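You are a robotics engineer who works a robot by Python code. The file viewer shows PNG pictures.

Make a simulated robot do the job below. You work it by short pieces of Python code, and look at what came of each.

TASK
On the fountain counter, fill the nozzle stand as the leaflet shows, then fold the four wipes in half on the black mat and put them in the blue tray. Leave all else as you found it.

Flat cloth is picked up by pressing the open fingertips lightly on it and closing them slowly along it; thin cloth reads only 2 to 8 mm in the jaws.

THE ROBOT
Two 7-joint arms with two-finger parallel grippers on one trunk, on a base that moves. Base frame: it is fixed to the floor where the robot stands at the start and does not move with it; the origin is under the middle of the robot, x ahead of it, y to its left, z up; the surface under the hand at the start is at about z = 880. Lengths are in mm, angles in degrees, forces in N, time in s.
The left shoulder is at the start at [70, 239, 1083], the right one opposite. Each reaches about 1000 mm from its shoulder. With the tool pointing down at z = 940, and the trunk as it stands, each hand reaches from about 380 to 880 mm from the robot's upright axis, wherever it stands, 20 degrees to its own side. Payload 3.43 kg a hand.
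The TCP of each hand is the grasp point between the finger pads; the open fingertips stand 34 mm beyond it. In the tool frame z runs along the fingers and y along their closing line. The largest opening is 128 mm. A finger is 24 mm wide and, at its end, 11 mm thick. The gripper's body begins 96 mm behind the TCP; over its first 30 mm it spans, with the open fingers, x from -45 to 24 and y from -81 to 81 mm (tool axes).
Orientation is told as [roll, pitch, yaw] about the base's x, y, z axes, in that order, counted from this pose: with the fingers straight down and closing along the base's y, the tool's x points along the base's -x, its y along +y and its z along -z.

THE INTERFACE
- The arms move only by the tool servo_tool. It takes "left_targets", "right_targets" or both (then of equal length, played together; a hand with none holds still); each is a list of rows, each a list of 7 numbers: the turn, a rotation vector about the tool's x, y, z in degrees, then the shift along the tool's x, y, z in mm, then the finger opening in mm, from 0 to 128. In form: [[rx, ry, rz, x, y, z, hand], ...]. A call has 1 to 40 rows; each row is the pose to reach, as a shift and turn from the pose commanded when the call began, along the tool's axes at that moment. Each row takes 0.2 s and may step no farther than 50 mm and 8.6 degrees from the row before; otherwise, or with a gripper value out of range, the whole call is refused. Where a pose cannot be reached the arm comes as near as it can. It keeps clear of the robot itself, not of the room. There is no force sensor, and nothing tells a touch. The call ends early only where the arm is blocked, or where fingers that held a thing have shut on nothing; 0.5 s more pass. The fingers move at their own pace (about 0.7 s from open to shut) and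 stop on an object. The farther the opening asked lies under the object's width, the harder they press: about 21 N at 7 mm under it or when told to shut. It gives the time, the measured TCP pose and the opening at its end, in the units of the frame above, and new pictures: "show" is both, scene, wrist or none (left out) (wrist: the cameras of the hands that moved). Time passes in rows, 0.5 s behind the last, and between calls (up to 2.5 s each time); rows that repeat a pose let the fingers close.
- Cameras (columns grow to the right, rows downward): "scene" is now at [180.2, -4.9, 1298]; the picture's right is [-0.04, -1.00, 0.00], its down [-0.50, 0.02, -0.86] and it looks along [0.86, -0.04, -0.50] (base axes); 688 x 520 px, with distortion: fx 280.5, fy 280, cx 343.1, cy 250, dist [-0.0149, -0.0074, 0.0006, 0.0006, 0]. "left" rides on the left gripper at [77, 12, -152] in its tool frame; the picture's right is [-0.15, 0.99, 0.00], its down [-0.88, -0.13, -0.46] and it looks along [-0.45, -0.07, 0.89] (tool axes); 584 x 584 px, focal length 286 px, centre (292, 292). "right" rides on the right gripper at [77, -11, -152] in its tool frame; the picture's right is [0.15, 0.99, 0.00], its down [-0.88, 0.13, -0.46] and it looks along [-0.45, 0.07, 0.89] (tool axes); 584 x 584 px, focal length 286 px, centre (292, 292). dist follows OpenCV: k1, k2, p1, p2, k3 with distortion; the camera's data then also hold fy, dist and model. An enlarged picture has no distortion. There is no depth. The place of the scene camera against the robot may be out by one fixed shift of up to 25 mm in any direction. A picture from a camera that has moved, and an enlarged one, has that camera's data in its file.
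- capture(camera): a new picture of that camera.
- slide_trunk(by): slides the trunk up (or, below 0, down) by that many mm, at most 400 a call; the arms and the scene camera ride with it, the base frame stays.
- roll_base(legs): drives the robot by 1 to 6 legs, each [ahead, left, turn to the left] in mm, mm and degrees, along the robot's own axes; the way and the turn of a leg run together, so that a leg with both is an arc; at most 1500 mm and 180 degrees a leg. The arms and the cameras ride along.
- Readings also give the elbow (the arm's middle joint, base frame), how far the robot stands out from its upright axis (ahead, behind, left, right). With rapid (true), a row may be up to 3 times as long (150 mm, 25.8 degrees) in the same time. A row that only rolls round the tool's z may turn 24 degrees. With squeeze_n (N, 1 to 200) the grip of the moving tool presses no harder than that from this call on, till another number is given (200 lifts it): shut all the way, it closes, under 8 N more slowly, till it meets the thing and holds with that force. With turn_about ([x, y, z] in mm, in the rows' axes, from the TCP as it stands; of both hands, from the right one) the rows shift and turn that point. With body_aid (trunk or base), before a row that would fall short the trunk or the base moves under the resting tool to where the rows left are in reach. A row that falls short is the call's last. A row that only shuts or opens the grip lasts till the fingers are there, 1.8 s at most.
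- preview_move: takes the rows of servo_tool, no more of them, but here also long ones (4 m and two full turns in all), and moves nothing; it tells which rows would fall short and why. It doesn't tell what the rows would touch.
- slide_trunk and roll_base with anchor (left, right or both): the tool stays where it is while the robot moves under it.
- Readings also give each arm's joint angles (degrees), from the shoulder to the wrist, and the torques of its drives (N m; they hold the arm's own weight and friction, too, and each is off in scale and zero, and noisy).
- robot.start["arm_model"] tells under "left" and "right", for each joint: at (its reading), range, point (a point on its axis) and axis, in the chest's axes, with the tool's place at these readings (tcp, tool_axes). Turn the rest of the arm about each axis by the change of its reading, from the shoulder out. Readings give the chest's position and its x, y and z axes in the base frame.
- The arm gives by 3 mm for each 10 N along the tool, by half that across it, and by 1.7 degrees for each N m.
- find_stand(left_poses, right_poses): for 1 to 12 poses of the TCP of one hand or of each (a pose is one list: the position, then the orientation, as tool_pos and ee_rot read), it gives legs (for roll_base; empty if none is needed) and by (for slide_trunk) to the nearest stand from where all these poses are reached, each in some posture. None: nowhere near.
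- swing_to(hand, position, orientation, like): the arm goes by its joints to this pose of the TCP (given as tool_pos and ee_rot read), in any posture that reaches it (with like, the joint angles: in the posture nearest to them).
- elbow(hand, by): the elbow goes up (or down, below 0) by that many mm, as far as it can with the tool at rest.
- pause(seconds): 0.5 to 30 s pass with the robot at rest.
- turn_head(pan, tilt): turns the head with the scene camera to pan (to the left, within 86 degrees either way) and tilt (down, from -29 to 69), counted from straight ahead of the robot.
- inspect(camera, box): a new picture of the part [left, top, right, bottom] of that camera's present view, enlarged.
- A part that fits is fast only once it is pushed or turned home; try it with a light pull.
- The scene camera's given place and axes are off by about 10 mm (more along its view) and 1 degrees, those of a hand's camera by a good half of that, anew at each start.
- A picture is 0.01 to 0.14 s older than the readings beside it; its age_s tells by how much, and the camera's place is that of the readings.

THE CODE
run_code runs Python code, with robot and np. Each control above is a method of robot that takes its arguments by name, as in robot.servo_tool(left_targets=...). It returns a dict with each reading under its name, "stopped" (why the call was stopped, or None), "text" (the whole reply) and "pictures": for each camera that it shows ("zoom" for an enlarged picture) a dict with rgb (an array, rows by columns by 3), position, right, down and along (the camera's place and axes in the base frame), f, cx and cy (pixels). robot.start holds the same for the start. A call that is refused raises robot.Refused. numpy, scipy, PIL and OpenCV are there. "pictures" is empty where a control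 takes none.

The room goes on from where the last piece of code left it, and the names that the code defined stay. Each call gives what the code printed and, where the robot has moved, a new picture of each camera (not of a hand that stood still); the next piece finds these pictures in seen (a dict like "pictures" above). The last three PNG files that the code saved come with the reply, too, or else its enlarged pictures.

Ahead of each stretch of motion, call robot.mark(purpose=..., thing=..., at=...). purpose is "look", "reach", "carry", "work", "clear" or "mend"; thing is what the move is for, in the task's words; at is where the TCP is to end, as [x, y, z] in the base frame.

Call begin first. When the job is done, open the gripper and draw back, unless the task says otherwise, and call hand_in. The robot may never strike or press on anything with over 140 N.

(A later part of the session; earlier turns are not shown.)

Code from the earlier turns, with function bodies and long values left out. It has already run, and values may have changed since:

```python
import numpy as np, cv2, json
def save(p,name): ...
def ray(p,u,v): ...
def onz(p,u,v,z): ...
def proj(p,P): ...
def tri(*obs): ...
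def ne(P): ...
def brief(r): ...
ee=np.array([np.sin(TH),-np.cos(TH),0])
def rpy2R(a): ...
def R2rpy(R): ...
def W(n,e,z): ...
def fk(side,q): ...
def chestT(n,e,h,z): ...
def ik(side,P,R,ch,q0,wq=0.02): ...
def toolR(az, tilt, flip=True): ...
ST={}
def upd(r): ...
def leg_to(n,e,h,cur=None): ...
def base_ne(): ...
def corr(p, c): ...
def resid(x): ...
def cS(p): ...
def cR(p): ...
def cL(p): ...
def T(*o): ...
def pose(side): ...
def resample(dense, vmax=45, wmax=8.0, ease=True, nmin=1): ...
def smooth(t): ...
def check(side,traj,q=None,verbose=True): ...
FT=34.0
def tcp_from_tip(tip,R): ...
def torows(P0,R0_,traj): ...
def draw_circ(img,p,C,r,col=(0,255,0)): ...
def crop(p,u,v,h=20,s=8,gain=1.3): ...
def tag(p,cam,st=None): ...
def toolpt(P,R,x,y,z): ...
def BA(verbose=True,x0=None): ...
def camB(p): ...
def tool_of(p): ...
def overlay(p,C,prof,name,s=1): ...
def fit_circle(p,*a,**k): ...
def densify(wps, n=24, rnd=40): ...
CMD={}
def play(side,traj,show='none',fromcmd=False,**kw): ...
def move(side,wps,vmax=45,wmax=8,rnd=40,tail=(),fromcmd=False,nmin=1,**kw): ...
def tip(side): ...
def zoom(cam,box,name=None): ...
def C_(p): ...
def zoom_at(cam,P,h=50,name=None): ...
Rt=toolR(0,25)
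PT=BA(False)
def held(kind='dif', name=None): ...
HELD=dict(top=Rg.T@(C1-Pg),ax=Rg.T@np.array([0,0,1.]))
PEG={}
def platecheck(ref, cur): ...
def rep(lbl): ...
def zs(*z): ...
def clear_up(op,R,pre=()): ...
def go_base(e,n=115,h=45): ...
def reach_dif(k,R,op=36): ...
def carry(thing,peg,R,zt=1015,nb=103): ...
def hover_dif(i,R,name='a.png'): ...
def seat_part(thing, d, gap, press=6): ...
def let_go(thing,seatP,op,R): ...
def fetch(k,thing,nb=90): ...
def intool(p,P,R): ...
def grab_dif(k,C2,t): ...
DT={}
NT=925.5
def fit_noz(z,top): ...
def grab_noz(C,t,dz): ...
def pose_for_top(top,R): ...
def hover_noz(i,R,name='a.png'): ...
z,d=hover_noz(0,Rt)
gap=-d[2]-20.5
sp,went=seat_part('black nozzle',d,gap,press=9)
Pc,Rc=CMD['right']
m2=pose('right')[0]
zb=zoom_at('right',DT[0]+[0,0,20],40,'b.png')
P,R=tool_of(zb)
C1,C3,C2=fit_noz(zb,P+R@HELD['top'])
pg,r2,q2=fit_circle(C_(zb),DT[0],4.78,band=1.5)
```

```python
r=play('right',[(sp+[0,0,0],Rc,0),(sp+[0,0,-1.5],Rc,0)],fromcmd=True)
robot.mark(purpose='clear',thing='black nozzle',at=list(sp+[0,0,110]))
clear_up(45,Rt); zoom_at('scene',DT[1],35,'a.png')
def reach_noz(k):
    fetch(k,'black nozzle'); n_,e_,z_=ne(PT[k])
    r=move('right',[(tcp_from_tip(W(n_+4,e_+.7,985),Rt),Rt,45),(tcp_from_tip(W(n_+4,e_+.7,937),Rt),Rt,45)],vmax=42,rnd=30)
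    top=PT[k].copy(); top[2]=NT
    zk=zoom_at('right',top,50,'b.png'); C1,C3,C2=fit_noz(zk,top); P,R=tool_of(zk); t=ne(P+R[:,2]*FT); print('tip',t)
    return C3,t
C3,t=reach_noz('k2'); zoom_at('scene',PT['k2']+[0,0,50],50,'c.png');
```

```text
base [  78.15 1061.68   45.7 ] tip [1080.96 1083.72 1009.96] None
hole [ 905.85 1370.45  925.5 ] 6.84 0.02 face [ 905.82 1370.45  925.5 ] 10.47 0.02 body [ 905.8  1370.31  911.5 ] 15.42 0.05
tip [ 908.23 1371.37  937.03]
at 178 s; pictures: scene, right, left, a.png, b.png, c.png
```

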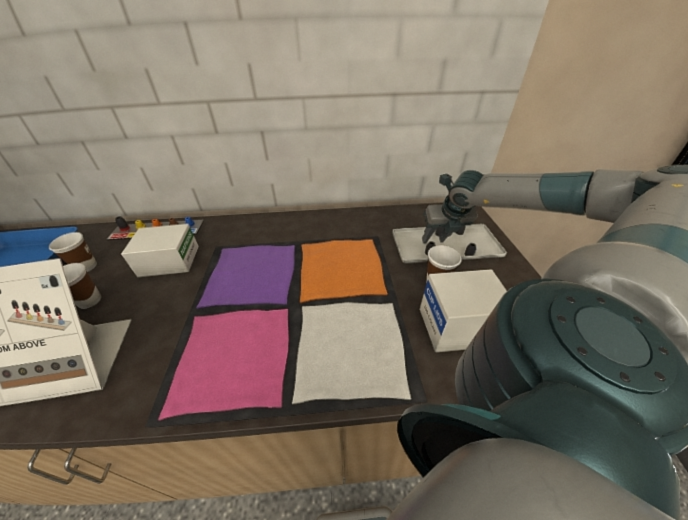

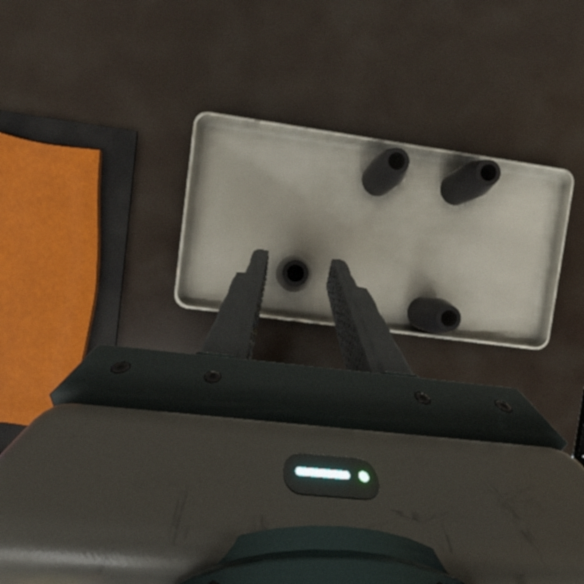

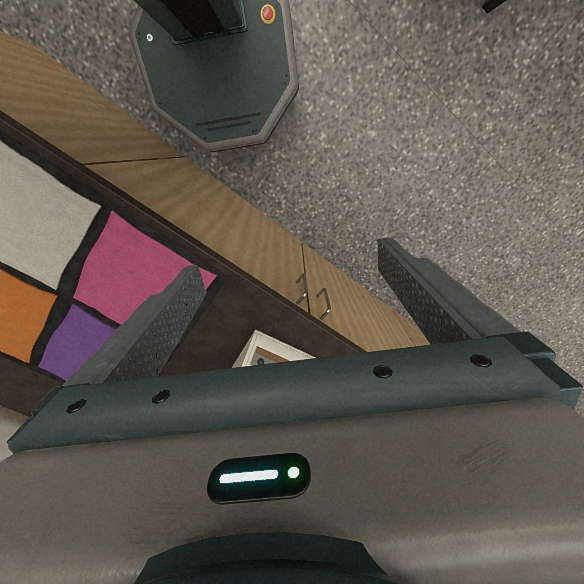

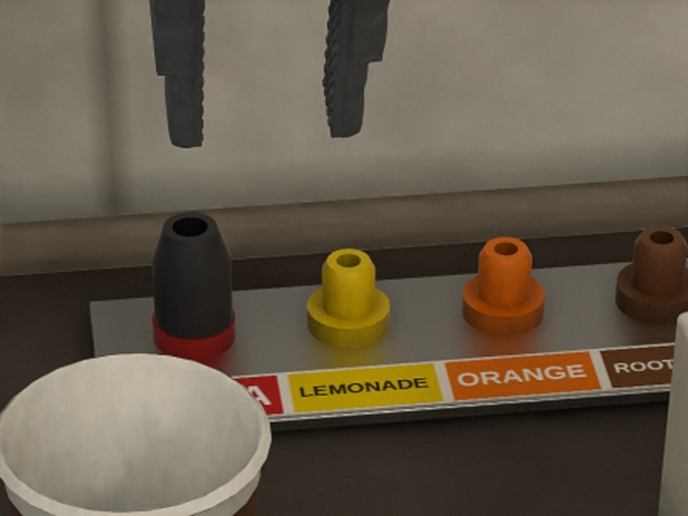

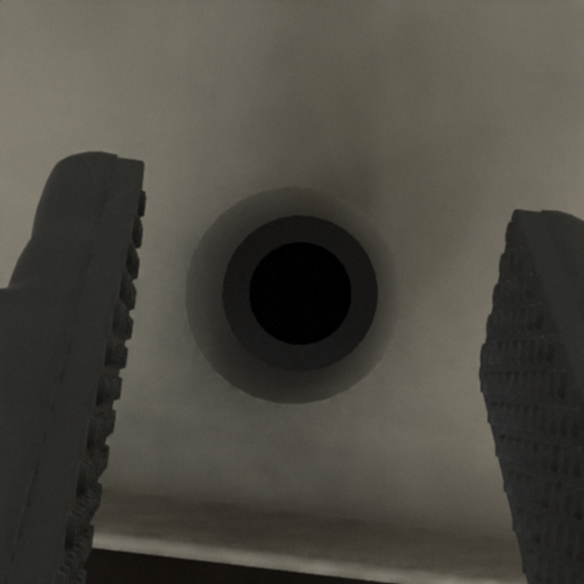

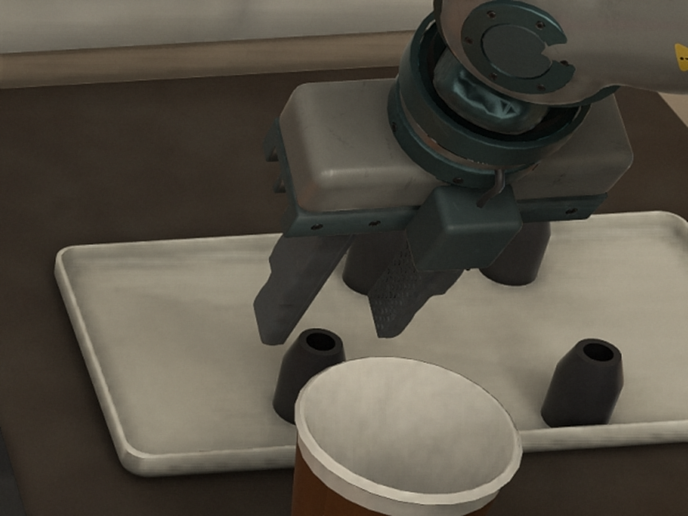

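```python
zg=grab_noz(C3,t,-35); zoom_at('scene',PT['k2']+[0,0,50],50,'c.png')
assert 28<ST['right_opening']<32
def pose_for_top(top,R): return top-R@HELD['top']+W(0.9,0.3,0)
DT[1]=DT[1]+ee*1.0
carry('black nozzle',1,Rt,zt=1025,nb=105)
z,d=hover_noz(1,Rt)
```

```text
grip 29.8 [ 909.   1369.9   901.76]
hole [ 905.58 1370.16  925.5 ] 6.86 0.05 face [ 905.59 1370.2   925.5 ] 10.51 0.02 body [ 905.55 1370.24  911.5 ] 15.45 0.07
held [ 8.    0.17 11.38]
elbow [ 709.35 1300.16 1325.  ] 29.5
base [ 83.85 302.34  44.6 ] tip [1090.7   333.04 1026.31] None
J at seat [ 75.99  47.54 -96.16  26.42 -91.23  51.51  28.3 ]
hole [1151.86  322.42  965.55] 6.93 0.06 face [1151.83  322.36  965.55] 10.51 0.02 body [1151.88  322.35  951.55] 15.48 0.02
diffuser [1151.37  321.12  917.6 ] 4.81 0.06 [[242.12 322.84]] off [ -0.47  -1.24 -47.95] elbow [ 729.85  442.93 1267.  ]
at 189 s; pictures: scene, right, left, b.png, c.png, a.png
```

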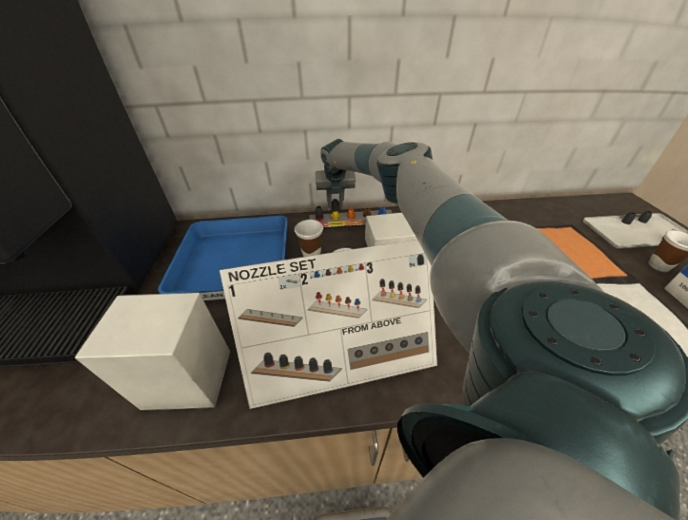

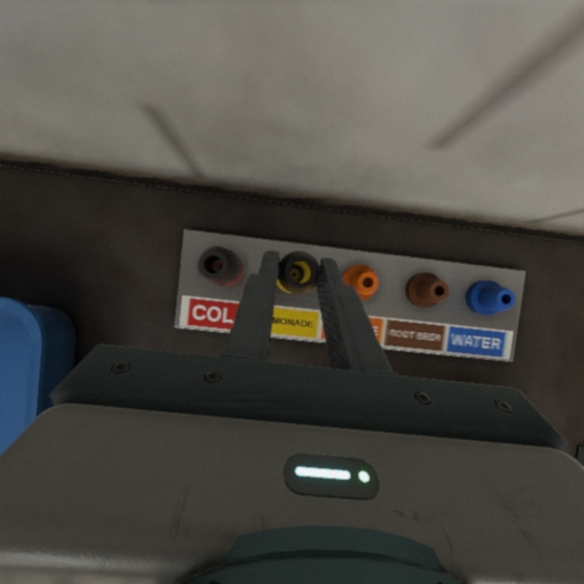

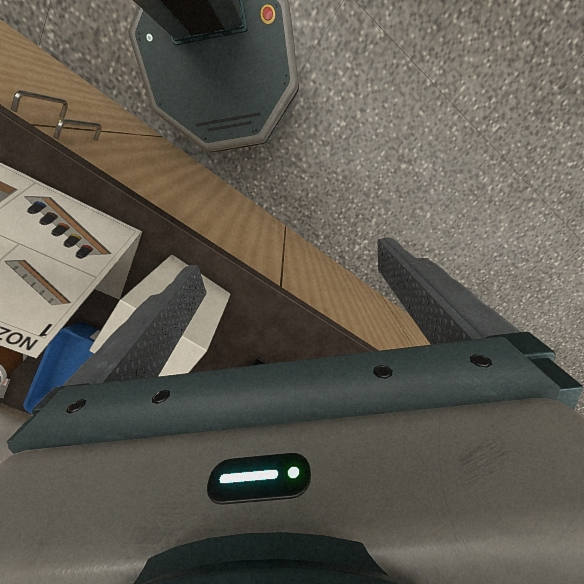

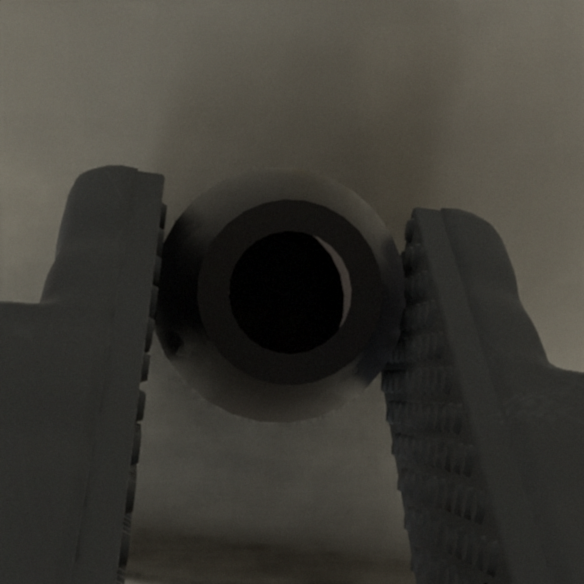

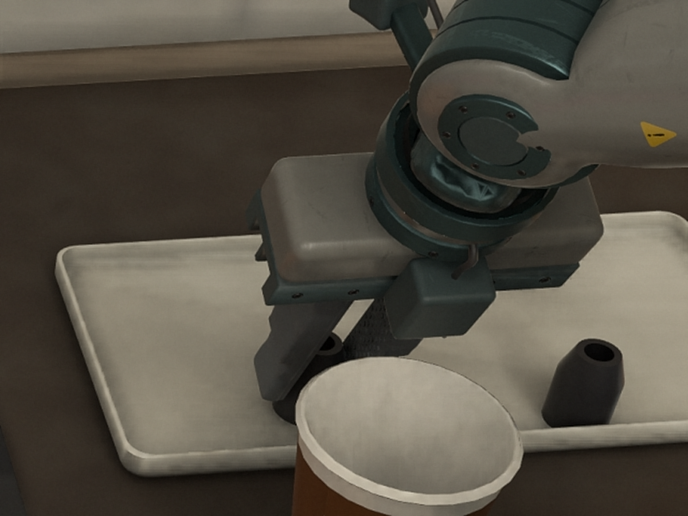

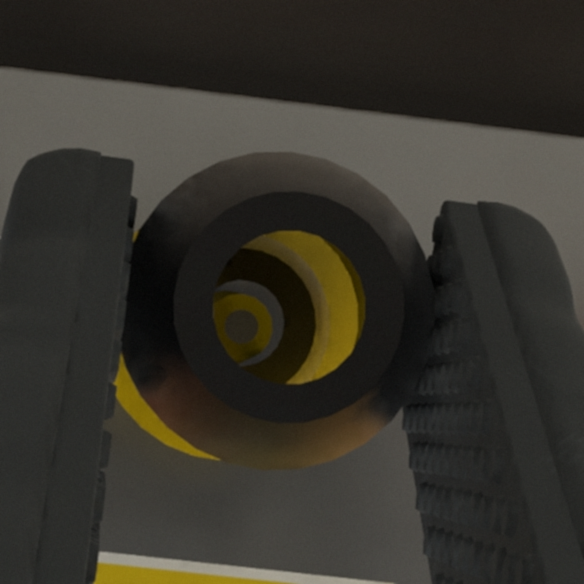

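```python
gap=-d[2]-20.5
sp,went=seat_part('black nozzle',d,gap,press=6)
assert abs(-went[2]-gap)<2.5
let_go('black nozzle',sp,45,Rt); zoom_at('scene',DT[1],35,'a.png')
C3,t=reach_noz('k4')
```

```text
went [ -0.47  -1.42 -26.7 ] gap 27.5 open 29.5 dtq [-9.54  0.42 -3.28  1.8   0.73  0.99  0.06]
base [  94.04 1122.     45.7 ] tip [1094.69 1143.99 1009.49] None
hole [1003.49 1438.81  925.5 ] 6.85 0.03 face [1003.52 1438.82  925.5 ] 10.47 0.02 body [1002.94 1438.79  911.5 ] 14.96 0.08
tip [1006.18 1438.88  936.83]
at 201 s; pictures: scene, right, left, a.png, b.png
```

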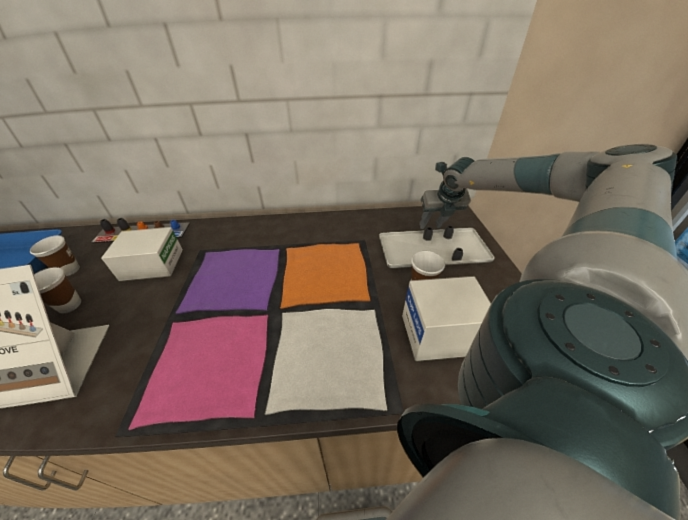

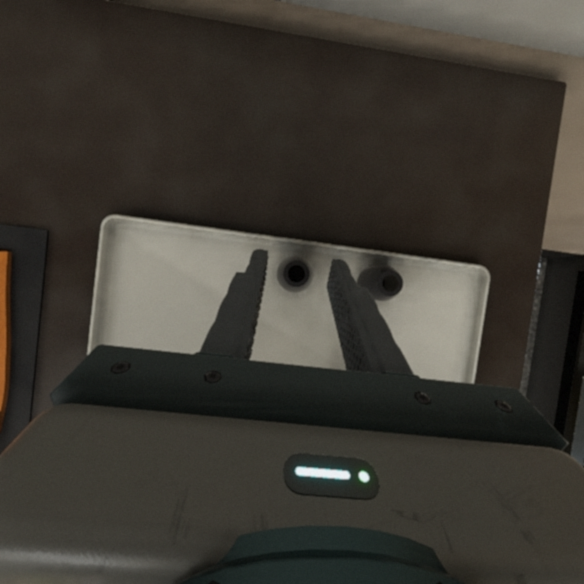

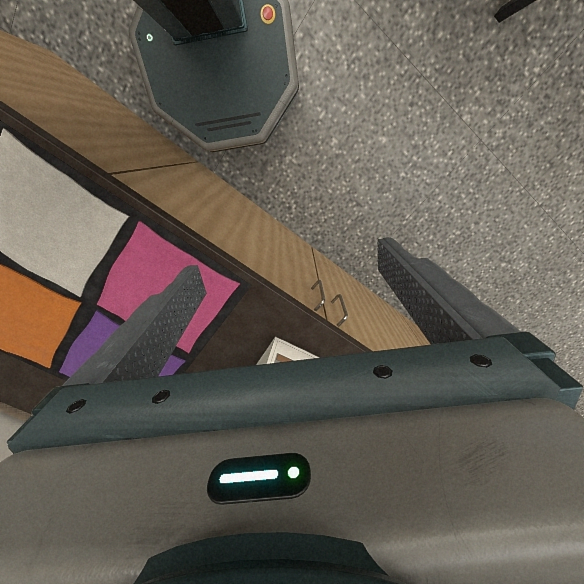

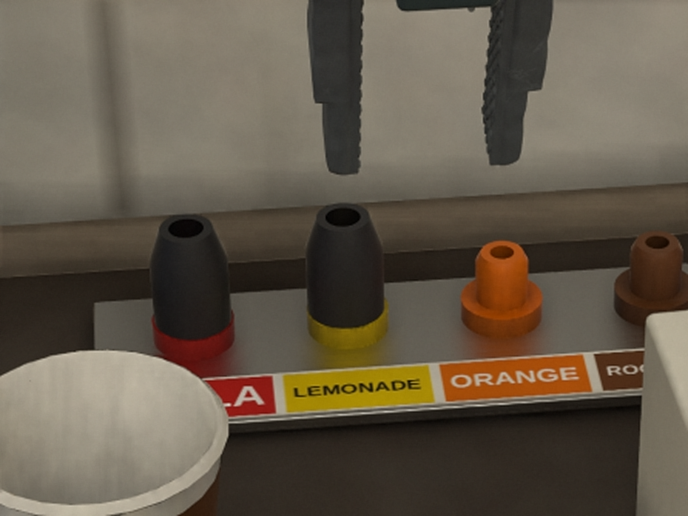

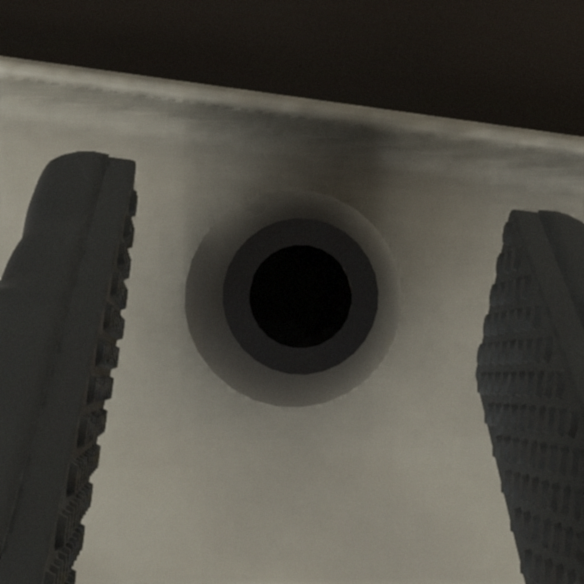

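```python
zg=grab_noz(C3,t,-36)
assert 28<ST['right_opening']<32
def pose_for_top(top,R): return top-R@HELD['top']+W(0.7,0,0)
carry('black nozzle',2,Rt,zt=1025,nb=107)
z,d=hover_noz(2,Rt)
```

```text
grip 30.2 [1007.12 1438.73  901.34]
hole [1003.42 1438.91  925.5 ] 6.87 0.04 face [1003.45 1438.95  925.5 ] 10.52 0.02 body [1003.44 1438.9   911.5 ] 15.54 0.04
held [ 7.81  0.17 10.74]
elbow [ 724.67 1361.24 1323.  ] 30.2
base [ 93.25 352.77  45.6 ] tip [1102.05  381.26 1024.76] None
J at seat [ 76.83  53.51 -98.57  37.07 -94.16  50.86  35.34]
hole [1151.52  382.25  965.42] 6.68 0.14 face [1151.72  382.47  965.42] 10.53 0.02 body [1151.71  382.4   951.42] 15.51 0.03
diffuser [1152.14  383.91  917.6 ] 4.87 0.02 [[267.84 313.44]] off [  0.42   1.44 -47.82] elbow [ 741.31  524.86 1274.  ]
at 213 s; pictures: scene, right, left, b.png, a.png
```

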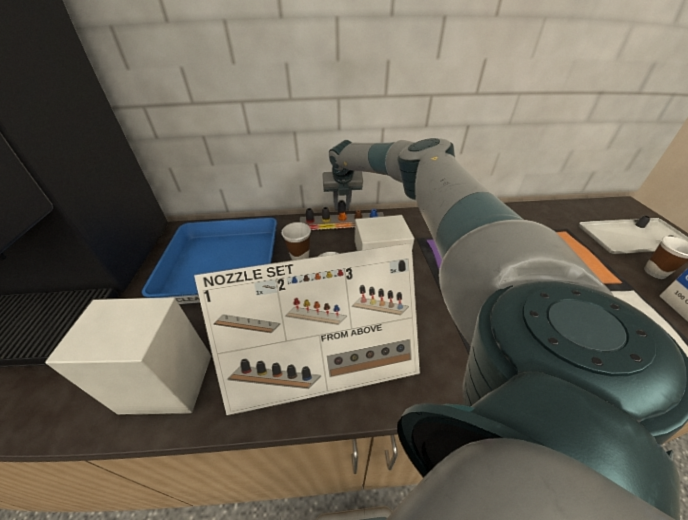

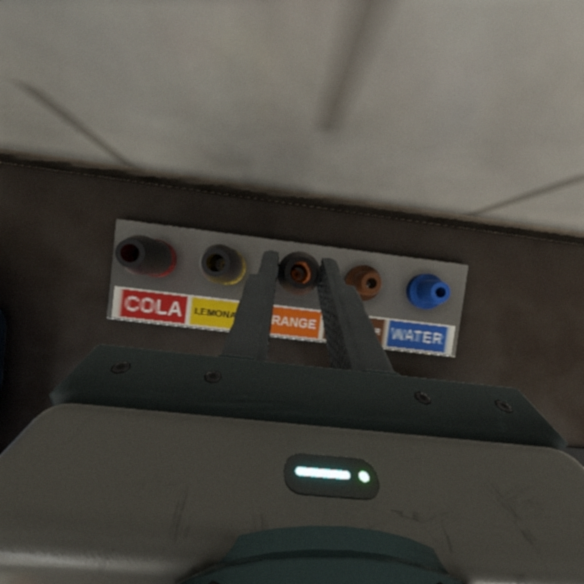

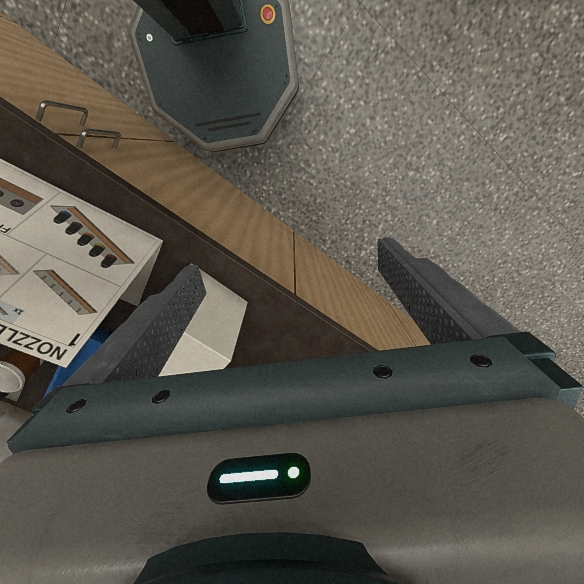

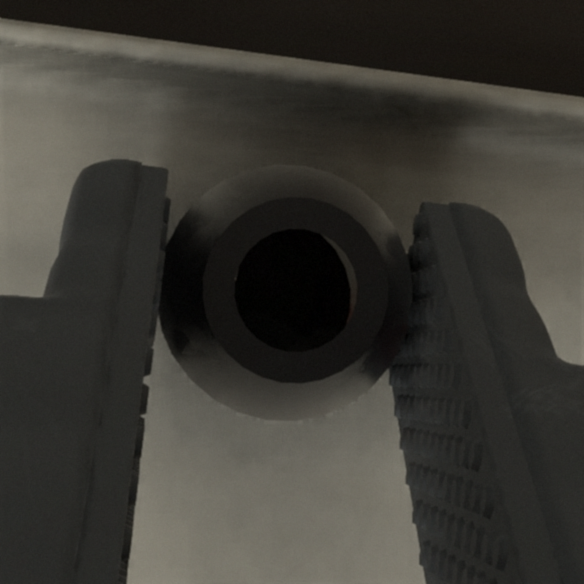

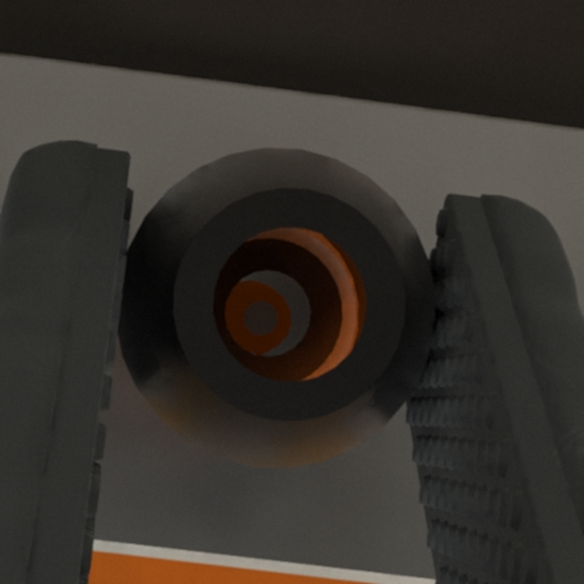

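```python
gap=-d[2]-20.5
sp,went=seat_part('black nozzle',d,gap,press=6)
assert abs(-went[2]-gap)<2.5
let_go('black nozzle',sp,45,Rt); zoom_at('scene',DT[1],35,'a.png')
C3,t=reach_noz('k3')
```

```text
went [  0.53   0.92 -27.1 ] gap 27.3 open 30.2 dtq [-6.92 -0.38 -2.24 -0.01  0.88  0.63 -0.1 ]
base [ 106.29 1162.42   44.8 ] tip [1101.6  1226.78 1009.99] None
hole [ 885.08 1499.49  925.5 ] 6.85 0.03 face [ 885.04 1499.5   925.5 ] 10.49 0.02 body [ 884.99 1499.34  911.5 ] 15.47 0.05
tip [ 887.05 1500.5   936.77]
at 225 s; pictures: scene, right, left, a.png, b.png
```

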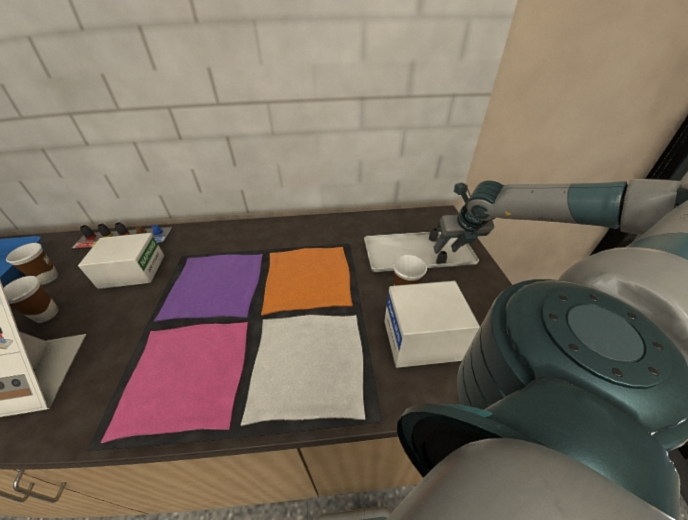

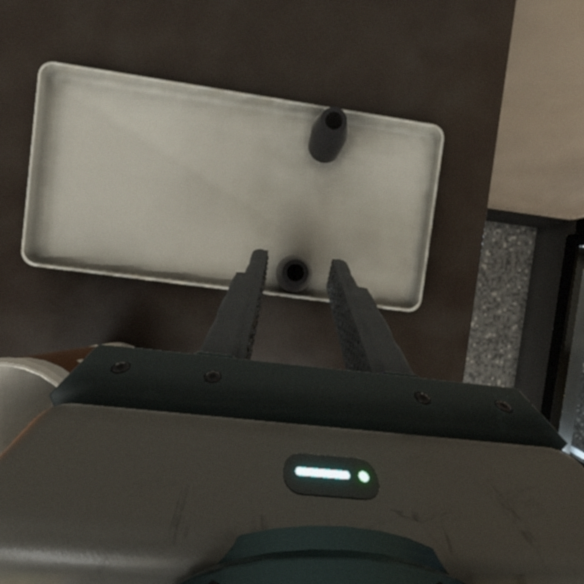

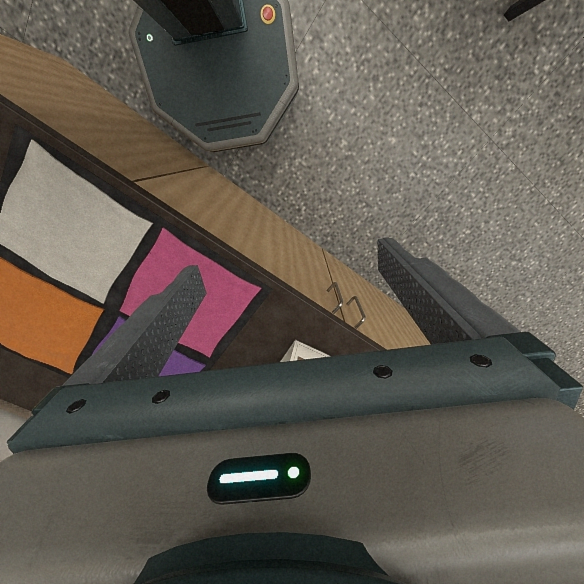

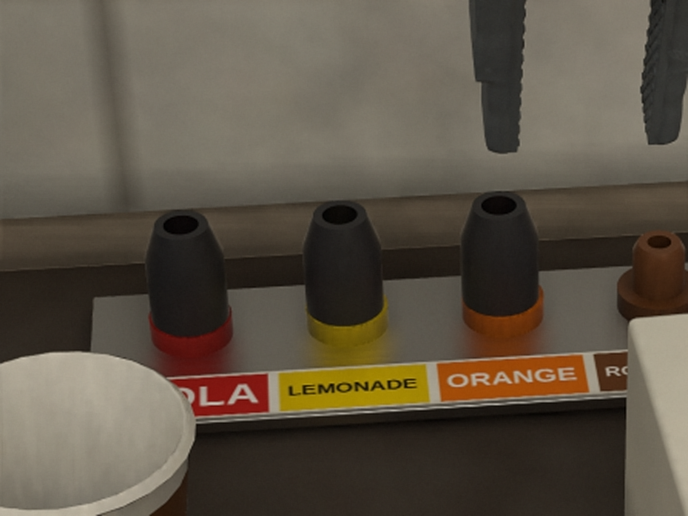

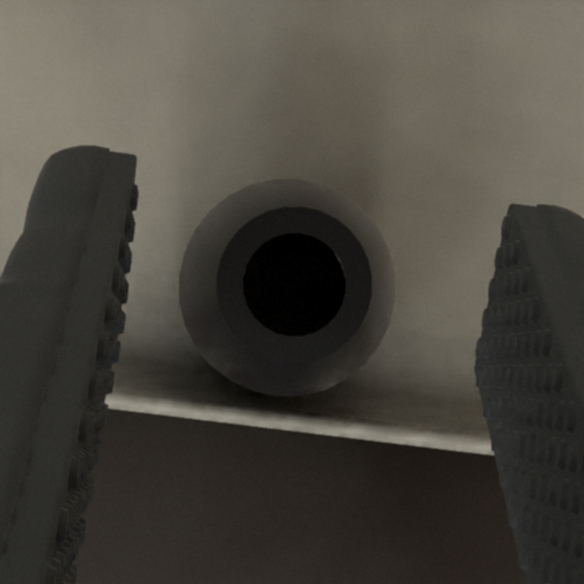

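```python
zg=grab_noz(C3,t,-35)
assert 28<ST['right_opening']<32
def pose_for_top(top,R): return top-R@HELD['top']+W(0.8,0.8,0)
carry('black nozzle',3,Rt,zt=1025,nb=107)
z,d=hover_noz(3,Rt)
```

```text
grip 30.2 [ 888.9  1499.1   901.54]
hole [ 884.8  1499.24  925.5 ] 6.85 0.04 face [ 884.81 1499.29  925.5 ] 10.5 0.02 body [ 884.55 1499.03  911.5 ] 15.32 0.11
held [ 7.38  0.11 10.91]
elbow [ 737.84 1400.49 1320.  ] 30.2
base [101.82 417.91  44.6 ] tip [1107.89  446.74 1024.34] None
J at seat [ 76.29  52.53 -96.88  37.85 -96.27  51.4   36.36]
hole [1151.16  445.46  965.76] 6.66 0.13 face [1151.24  445.74  965.76] 10.51 0.02 body [1151.14  445.68  951.76] 15.48 0.03
diffuser [1152.12  445.98  917.6 ] 5.05 0.11 [[257.19 302.52]] off [  0.88   0.24 -48.16] elbow [ 743.64  593.17 1273.  ]
at 237 s; pictures: scene, right, left, b.png, a.png
```

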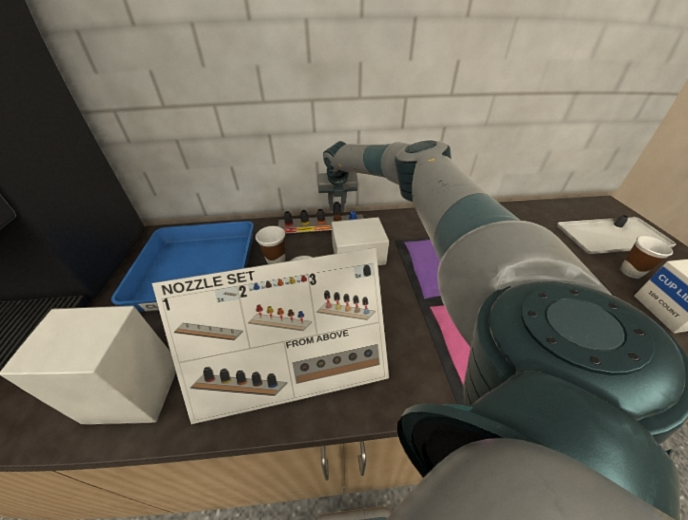

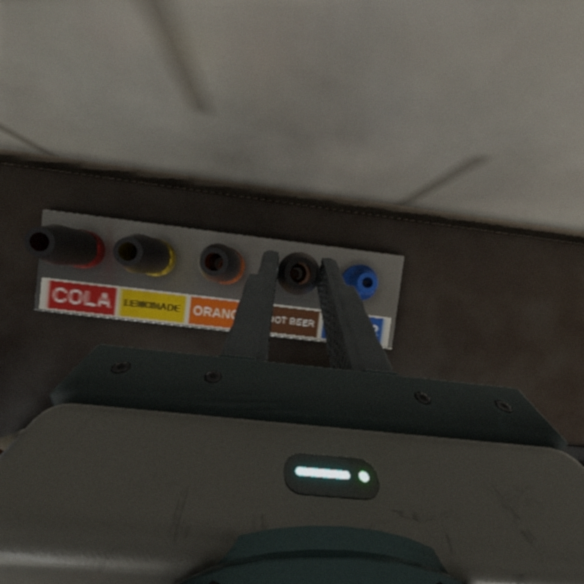

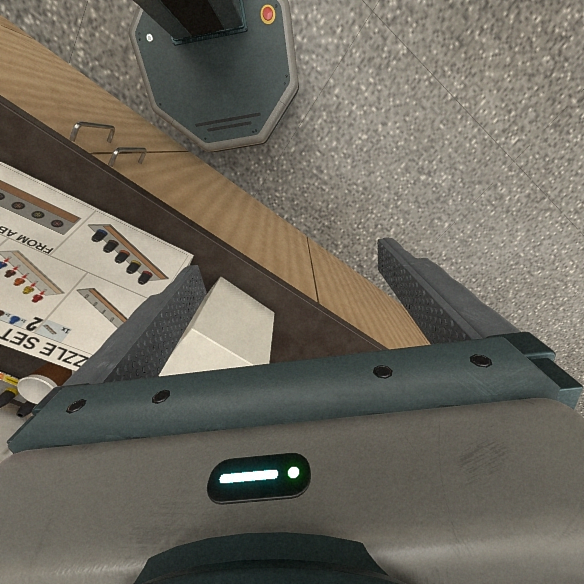

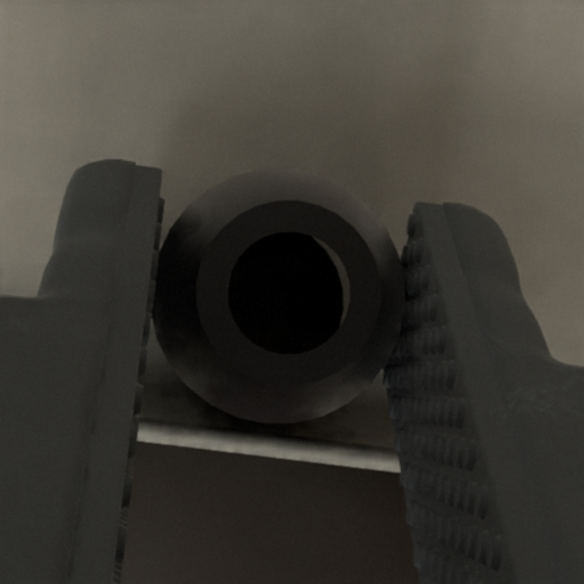

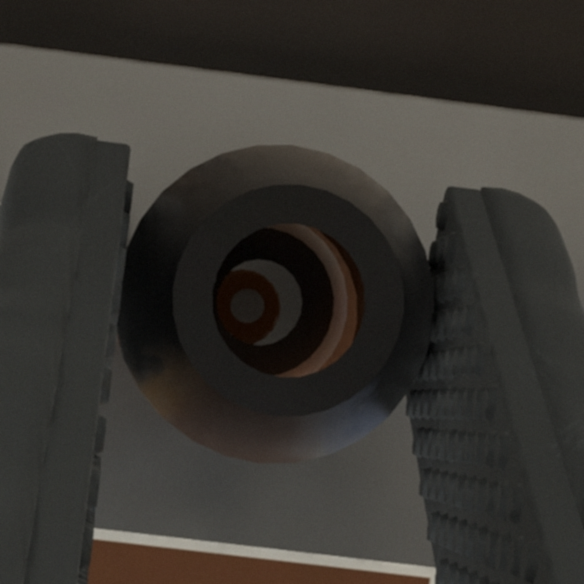

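```python
gap=-d[2]-20.5
sp,went=seat_part('black nozzle',d+ee*.4,gap,press=6)
assert abs(-went[2]-gap)<2.5
let_go('black nozzle',sp,45,Rt); zoom_at('scene',DT[2],35,'a.png')
C3,t=reach_noz('k5')
```

```text
went [  0.57   0.19 -27.2 ] gap 27.7 open 30.2 dtq [-9.73 -1.18 -2.79  0.95  0.68  0.61 -0.03]
base [ 103.71 1180.12   45.8 ] tip [1103.61 1215.14 1010.81] None
hole [1005.71 1514.84  925.5 ] 6.83 0.03 face [1005.76 1514.86  925.5 ] 10.48 0.02 body [1005.76 1514.87  911.5 ] 15.5 0.02
tip [1009.03 1513.67  936.84]
at 248 s; pictures: scene, right, left, a.png, b.png
```

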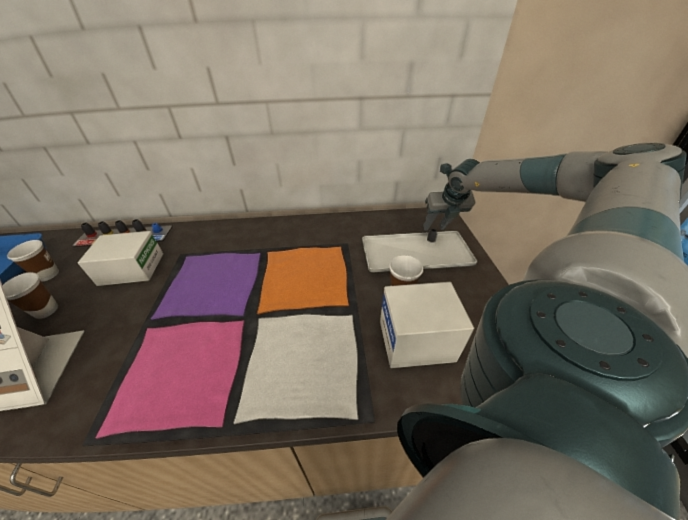

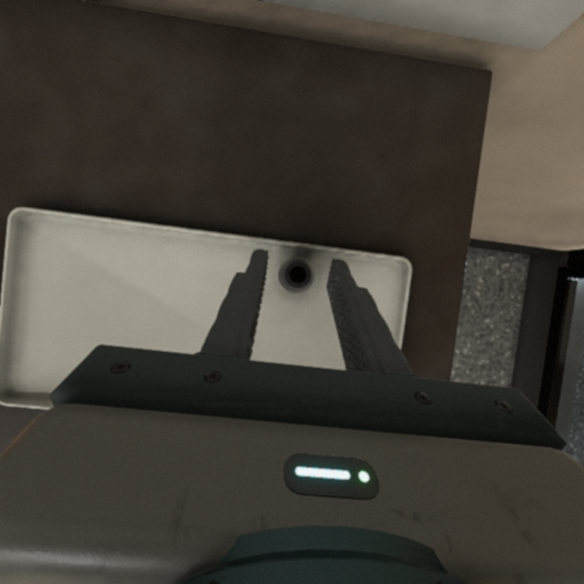

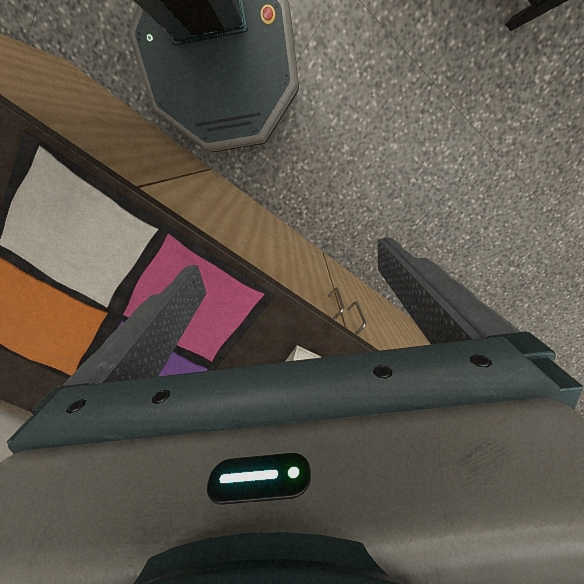

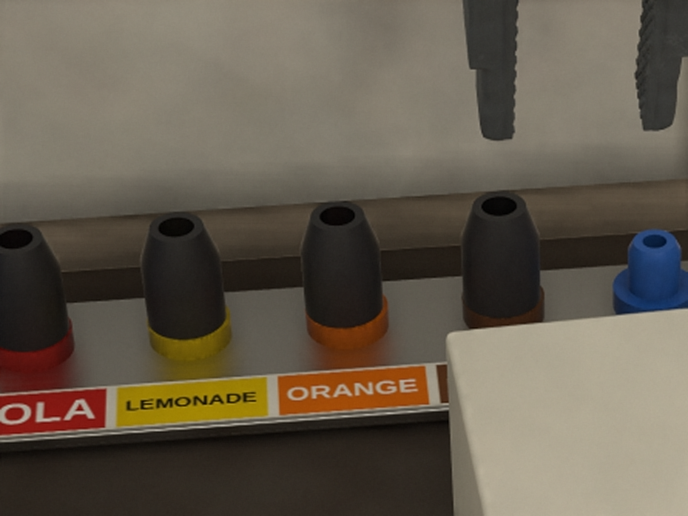

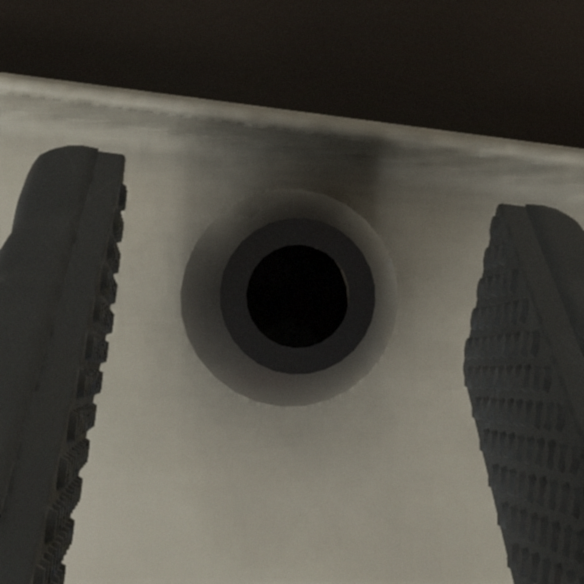

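```python
ZW1=zoom('scene',[90,235,390,460],'c.png')
zg=grab_noz(C3,t,-36)
assert 28<ST['right_opening']<32
carry('black nozzle',4,Rt,zt=1025,nb=105)
z,d=hover_noz(4,Rt)
```

```text
grip 29.5 [1009.38 1514.84  900.59]
hole [1005.16 1515.04  925.5 ] 6.87 0.06 face [1005.2  1515.11  925.5 ] 10.52 0.03 body [1005.21 1515.02  911.5 ] 15.55 0.03
held [7.78 0.18 9.86]
elbow [ 735.56 1422.94 1319.  ] 29.5
base [101.4  478.11  45.8 ] tip [1108.69  495.45 1024.34] None
J at seat [ 75.81  55.53 -96.52  41.17 -97.41  51.19  38.24]
hole [1151.64  507.5   965.52] 6.93 0.08 face [1151.66  507.49  965.52] 10.54 0.02 body [1151.69  507.45  951.52] 15.51 0.03
diffuser [1152.32  506.78  917.6 ] 4.8 0.07 [[249.2  305.97]] off [  0.66  -0.7  -47.92] elbow [ 747.24  660.86 1274.  ]
at 260 s; pictures: scene, right, left, c.png, b.png, a.png
```

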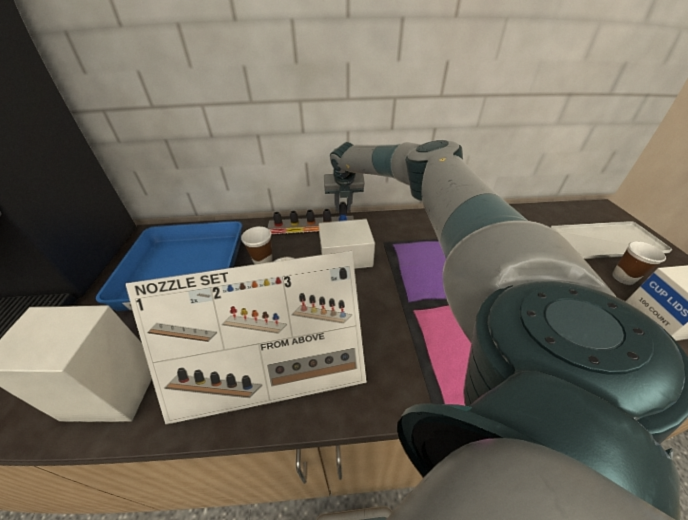

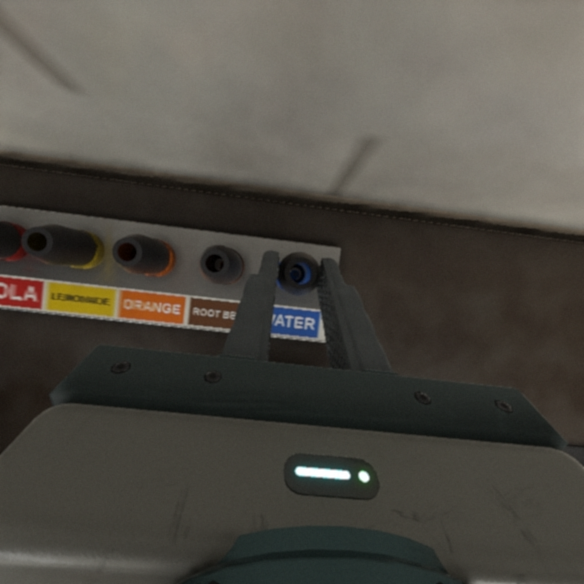

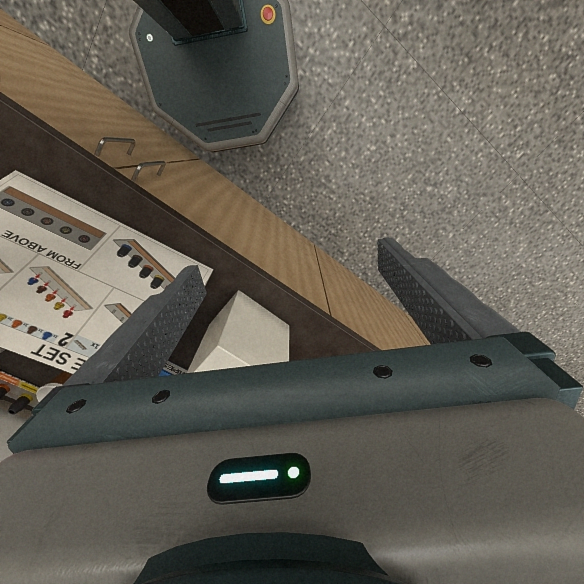

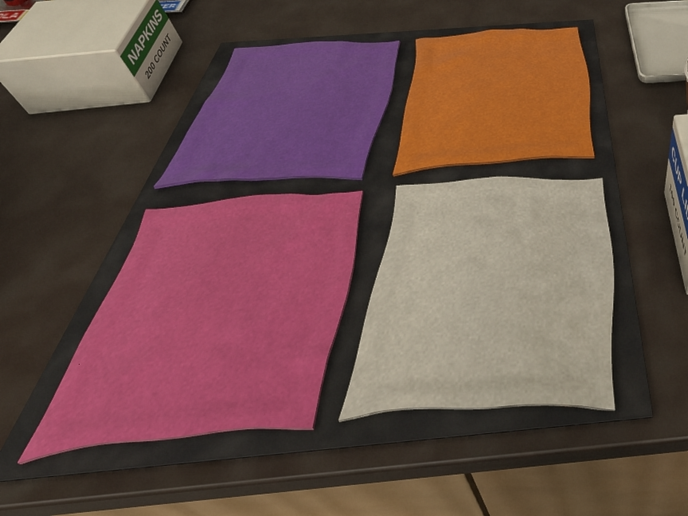

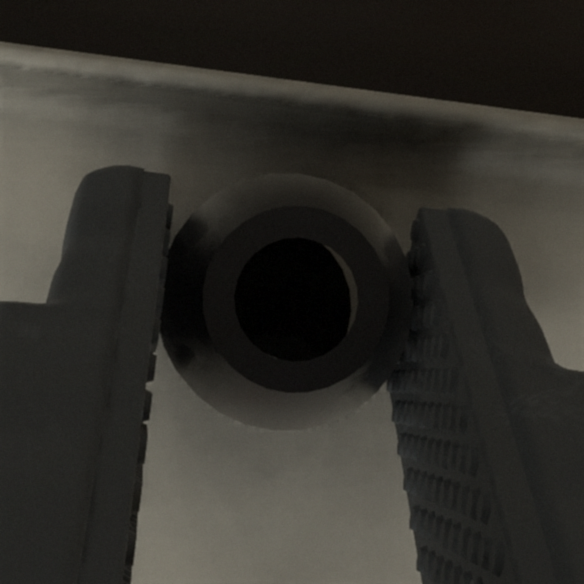

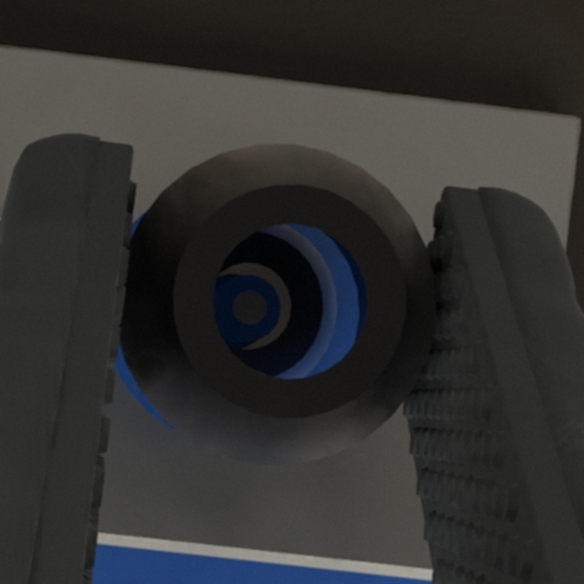

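```python
gap=-d[2]-20.5
sp,went=seat_part('black nozzle',d+ee*.3,gap,press=6)
assert abs(-went[2]-gap)<2.5
let_go('black nozzle',sp,45,Rt)
zoom_at('scene',DT[2],48,'a.png'); ZST=zoom_at('right',PEG[2],170,'b.png'); ZT1=zoom('scene',[80,200,290,330],'c.png')
```

```text
went [ -0.06  -0.76 -27.2 ] gap 27.4 open 29.5 dtq [-8.5   0.24 -3.42  0.62  0.73  0.6  -0.03]
at 264 s; pictures: scene, right, a.png, b.png, c.png
```

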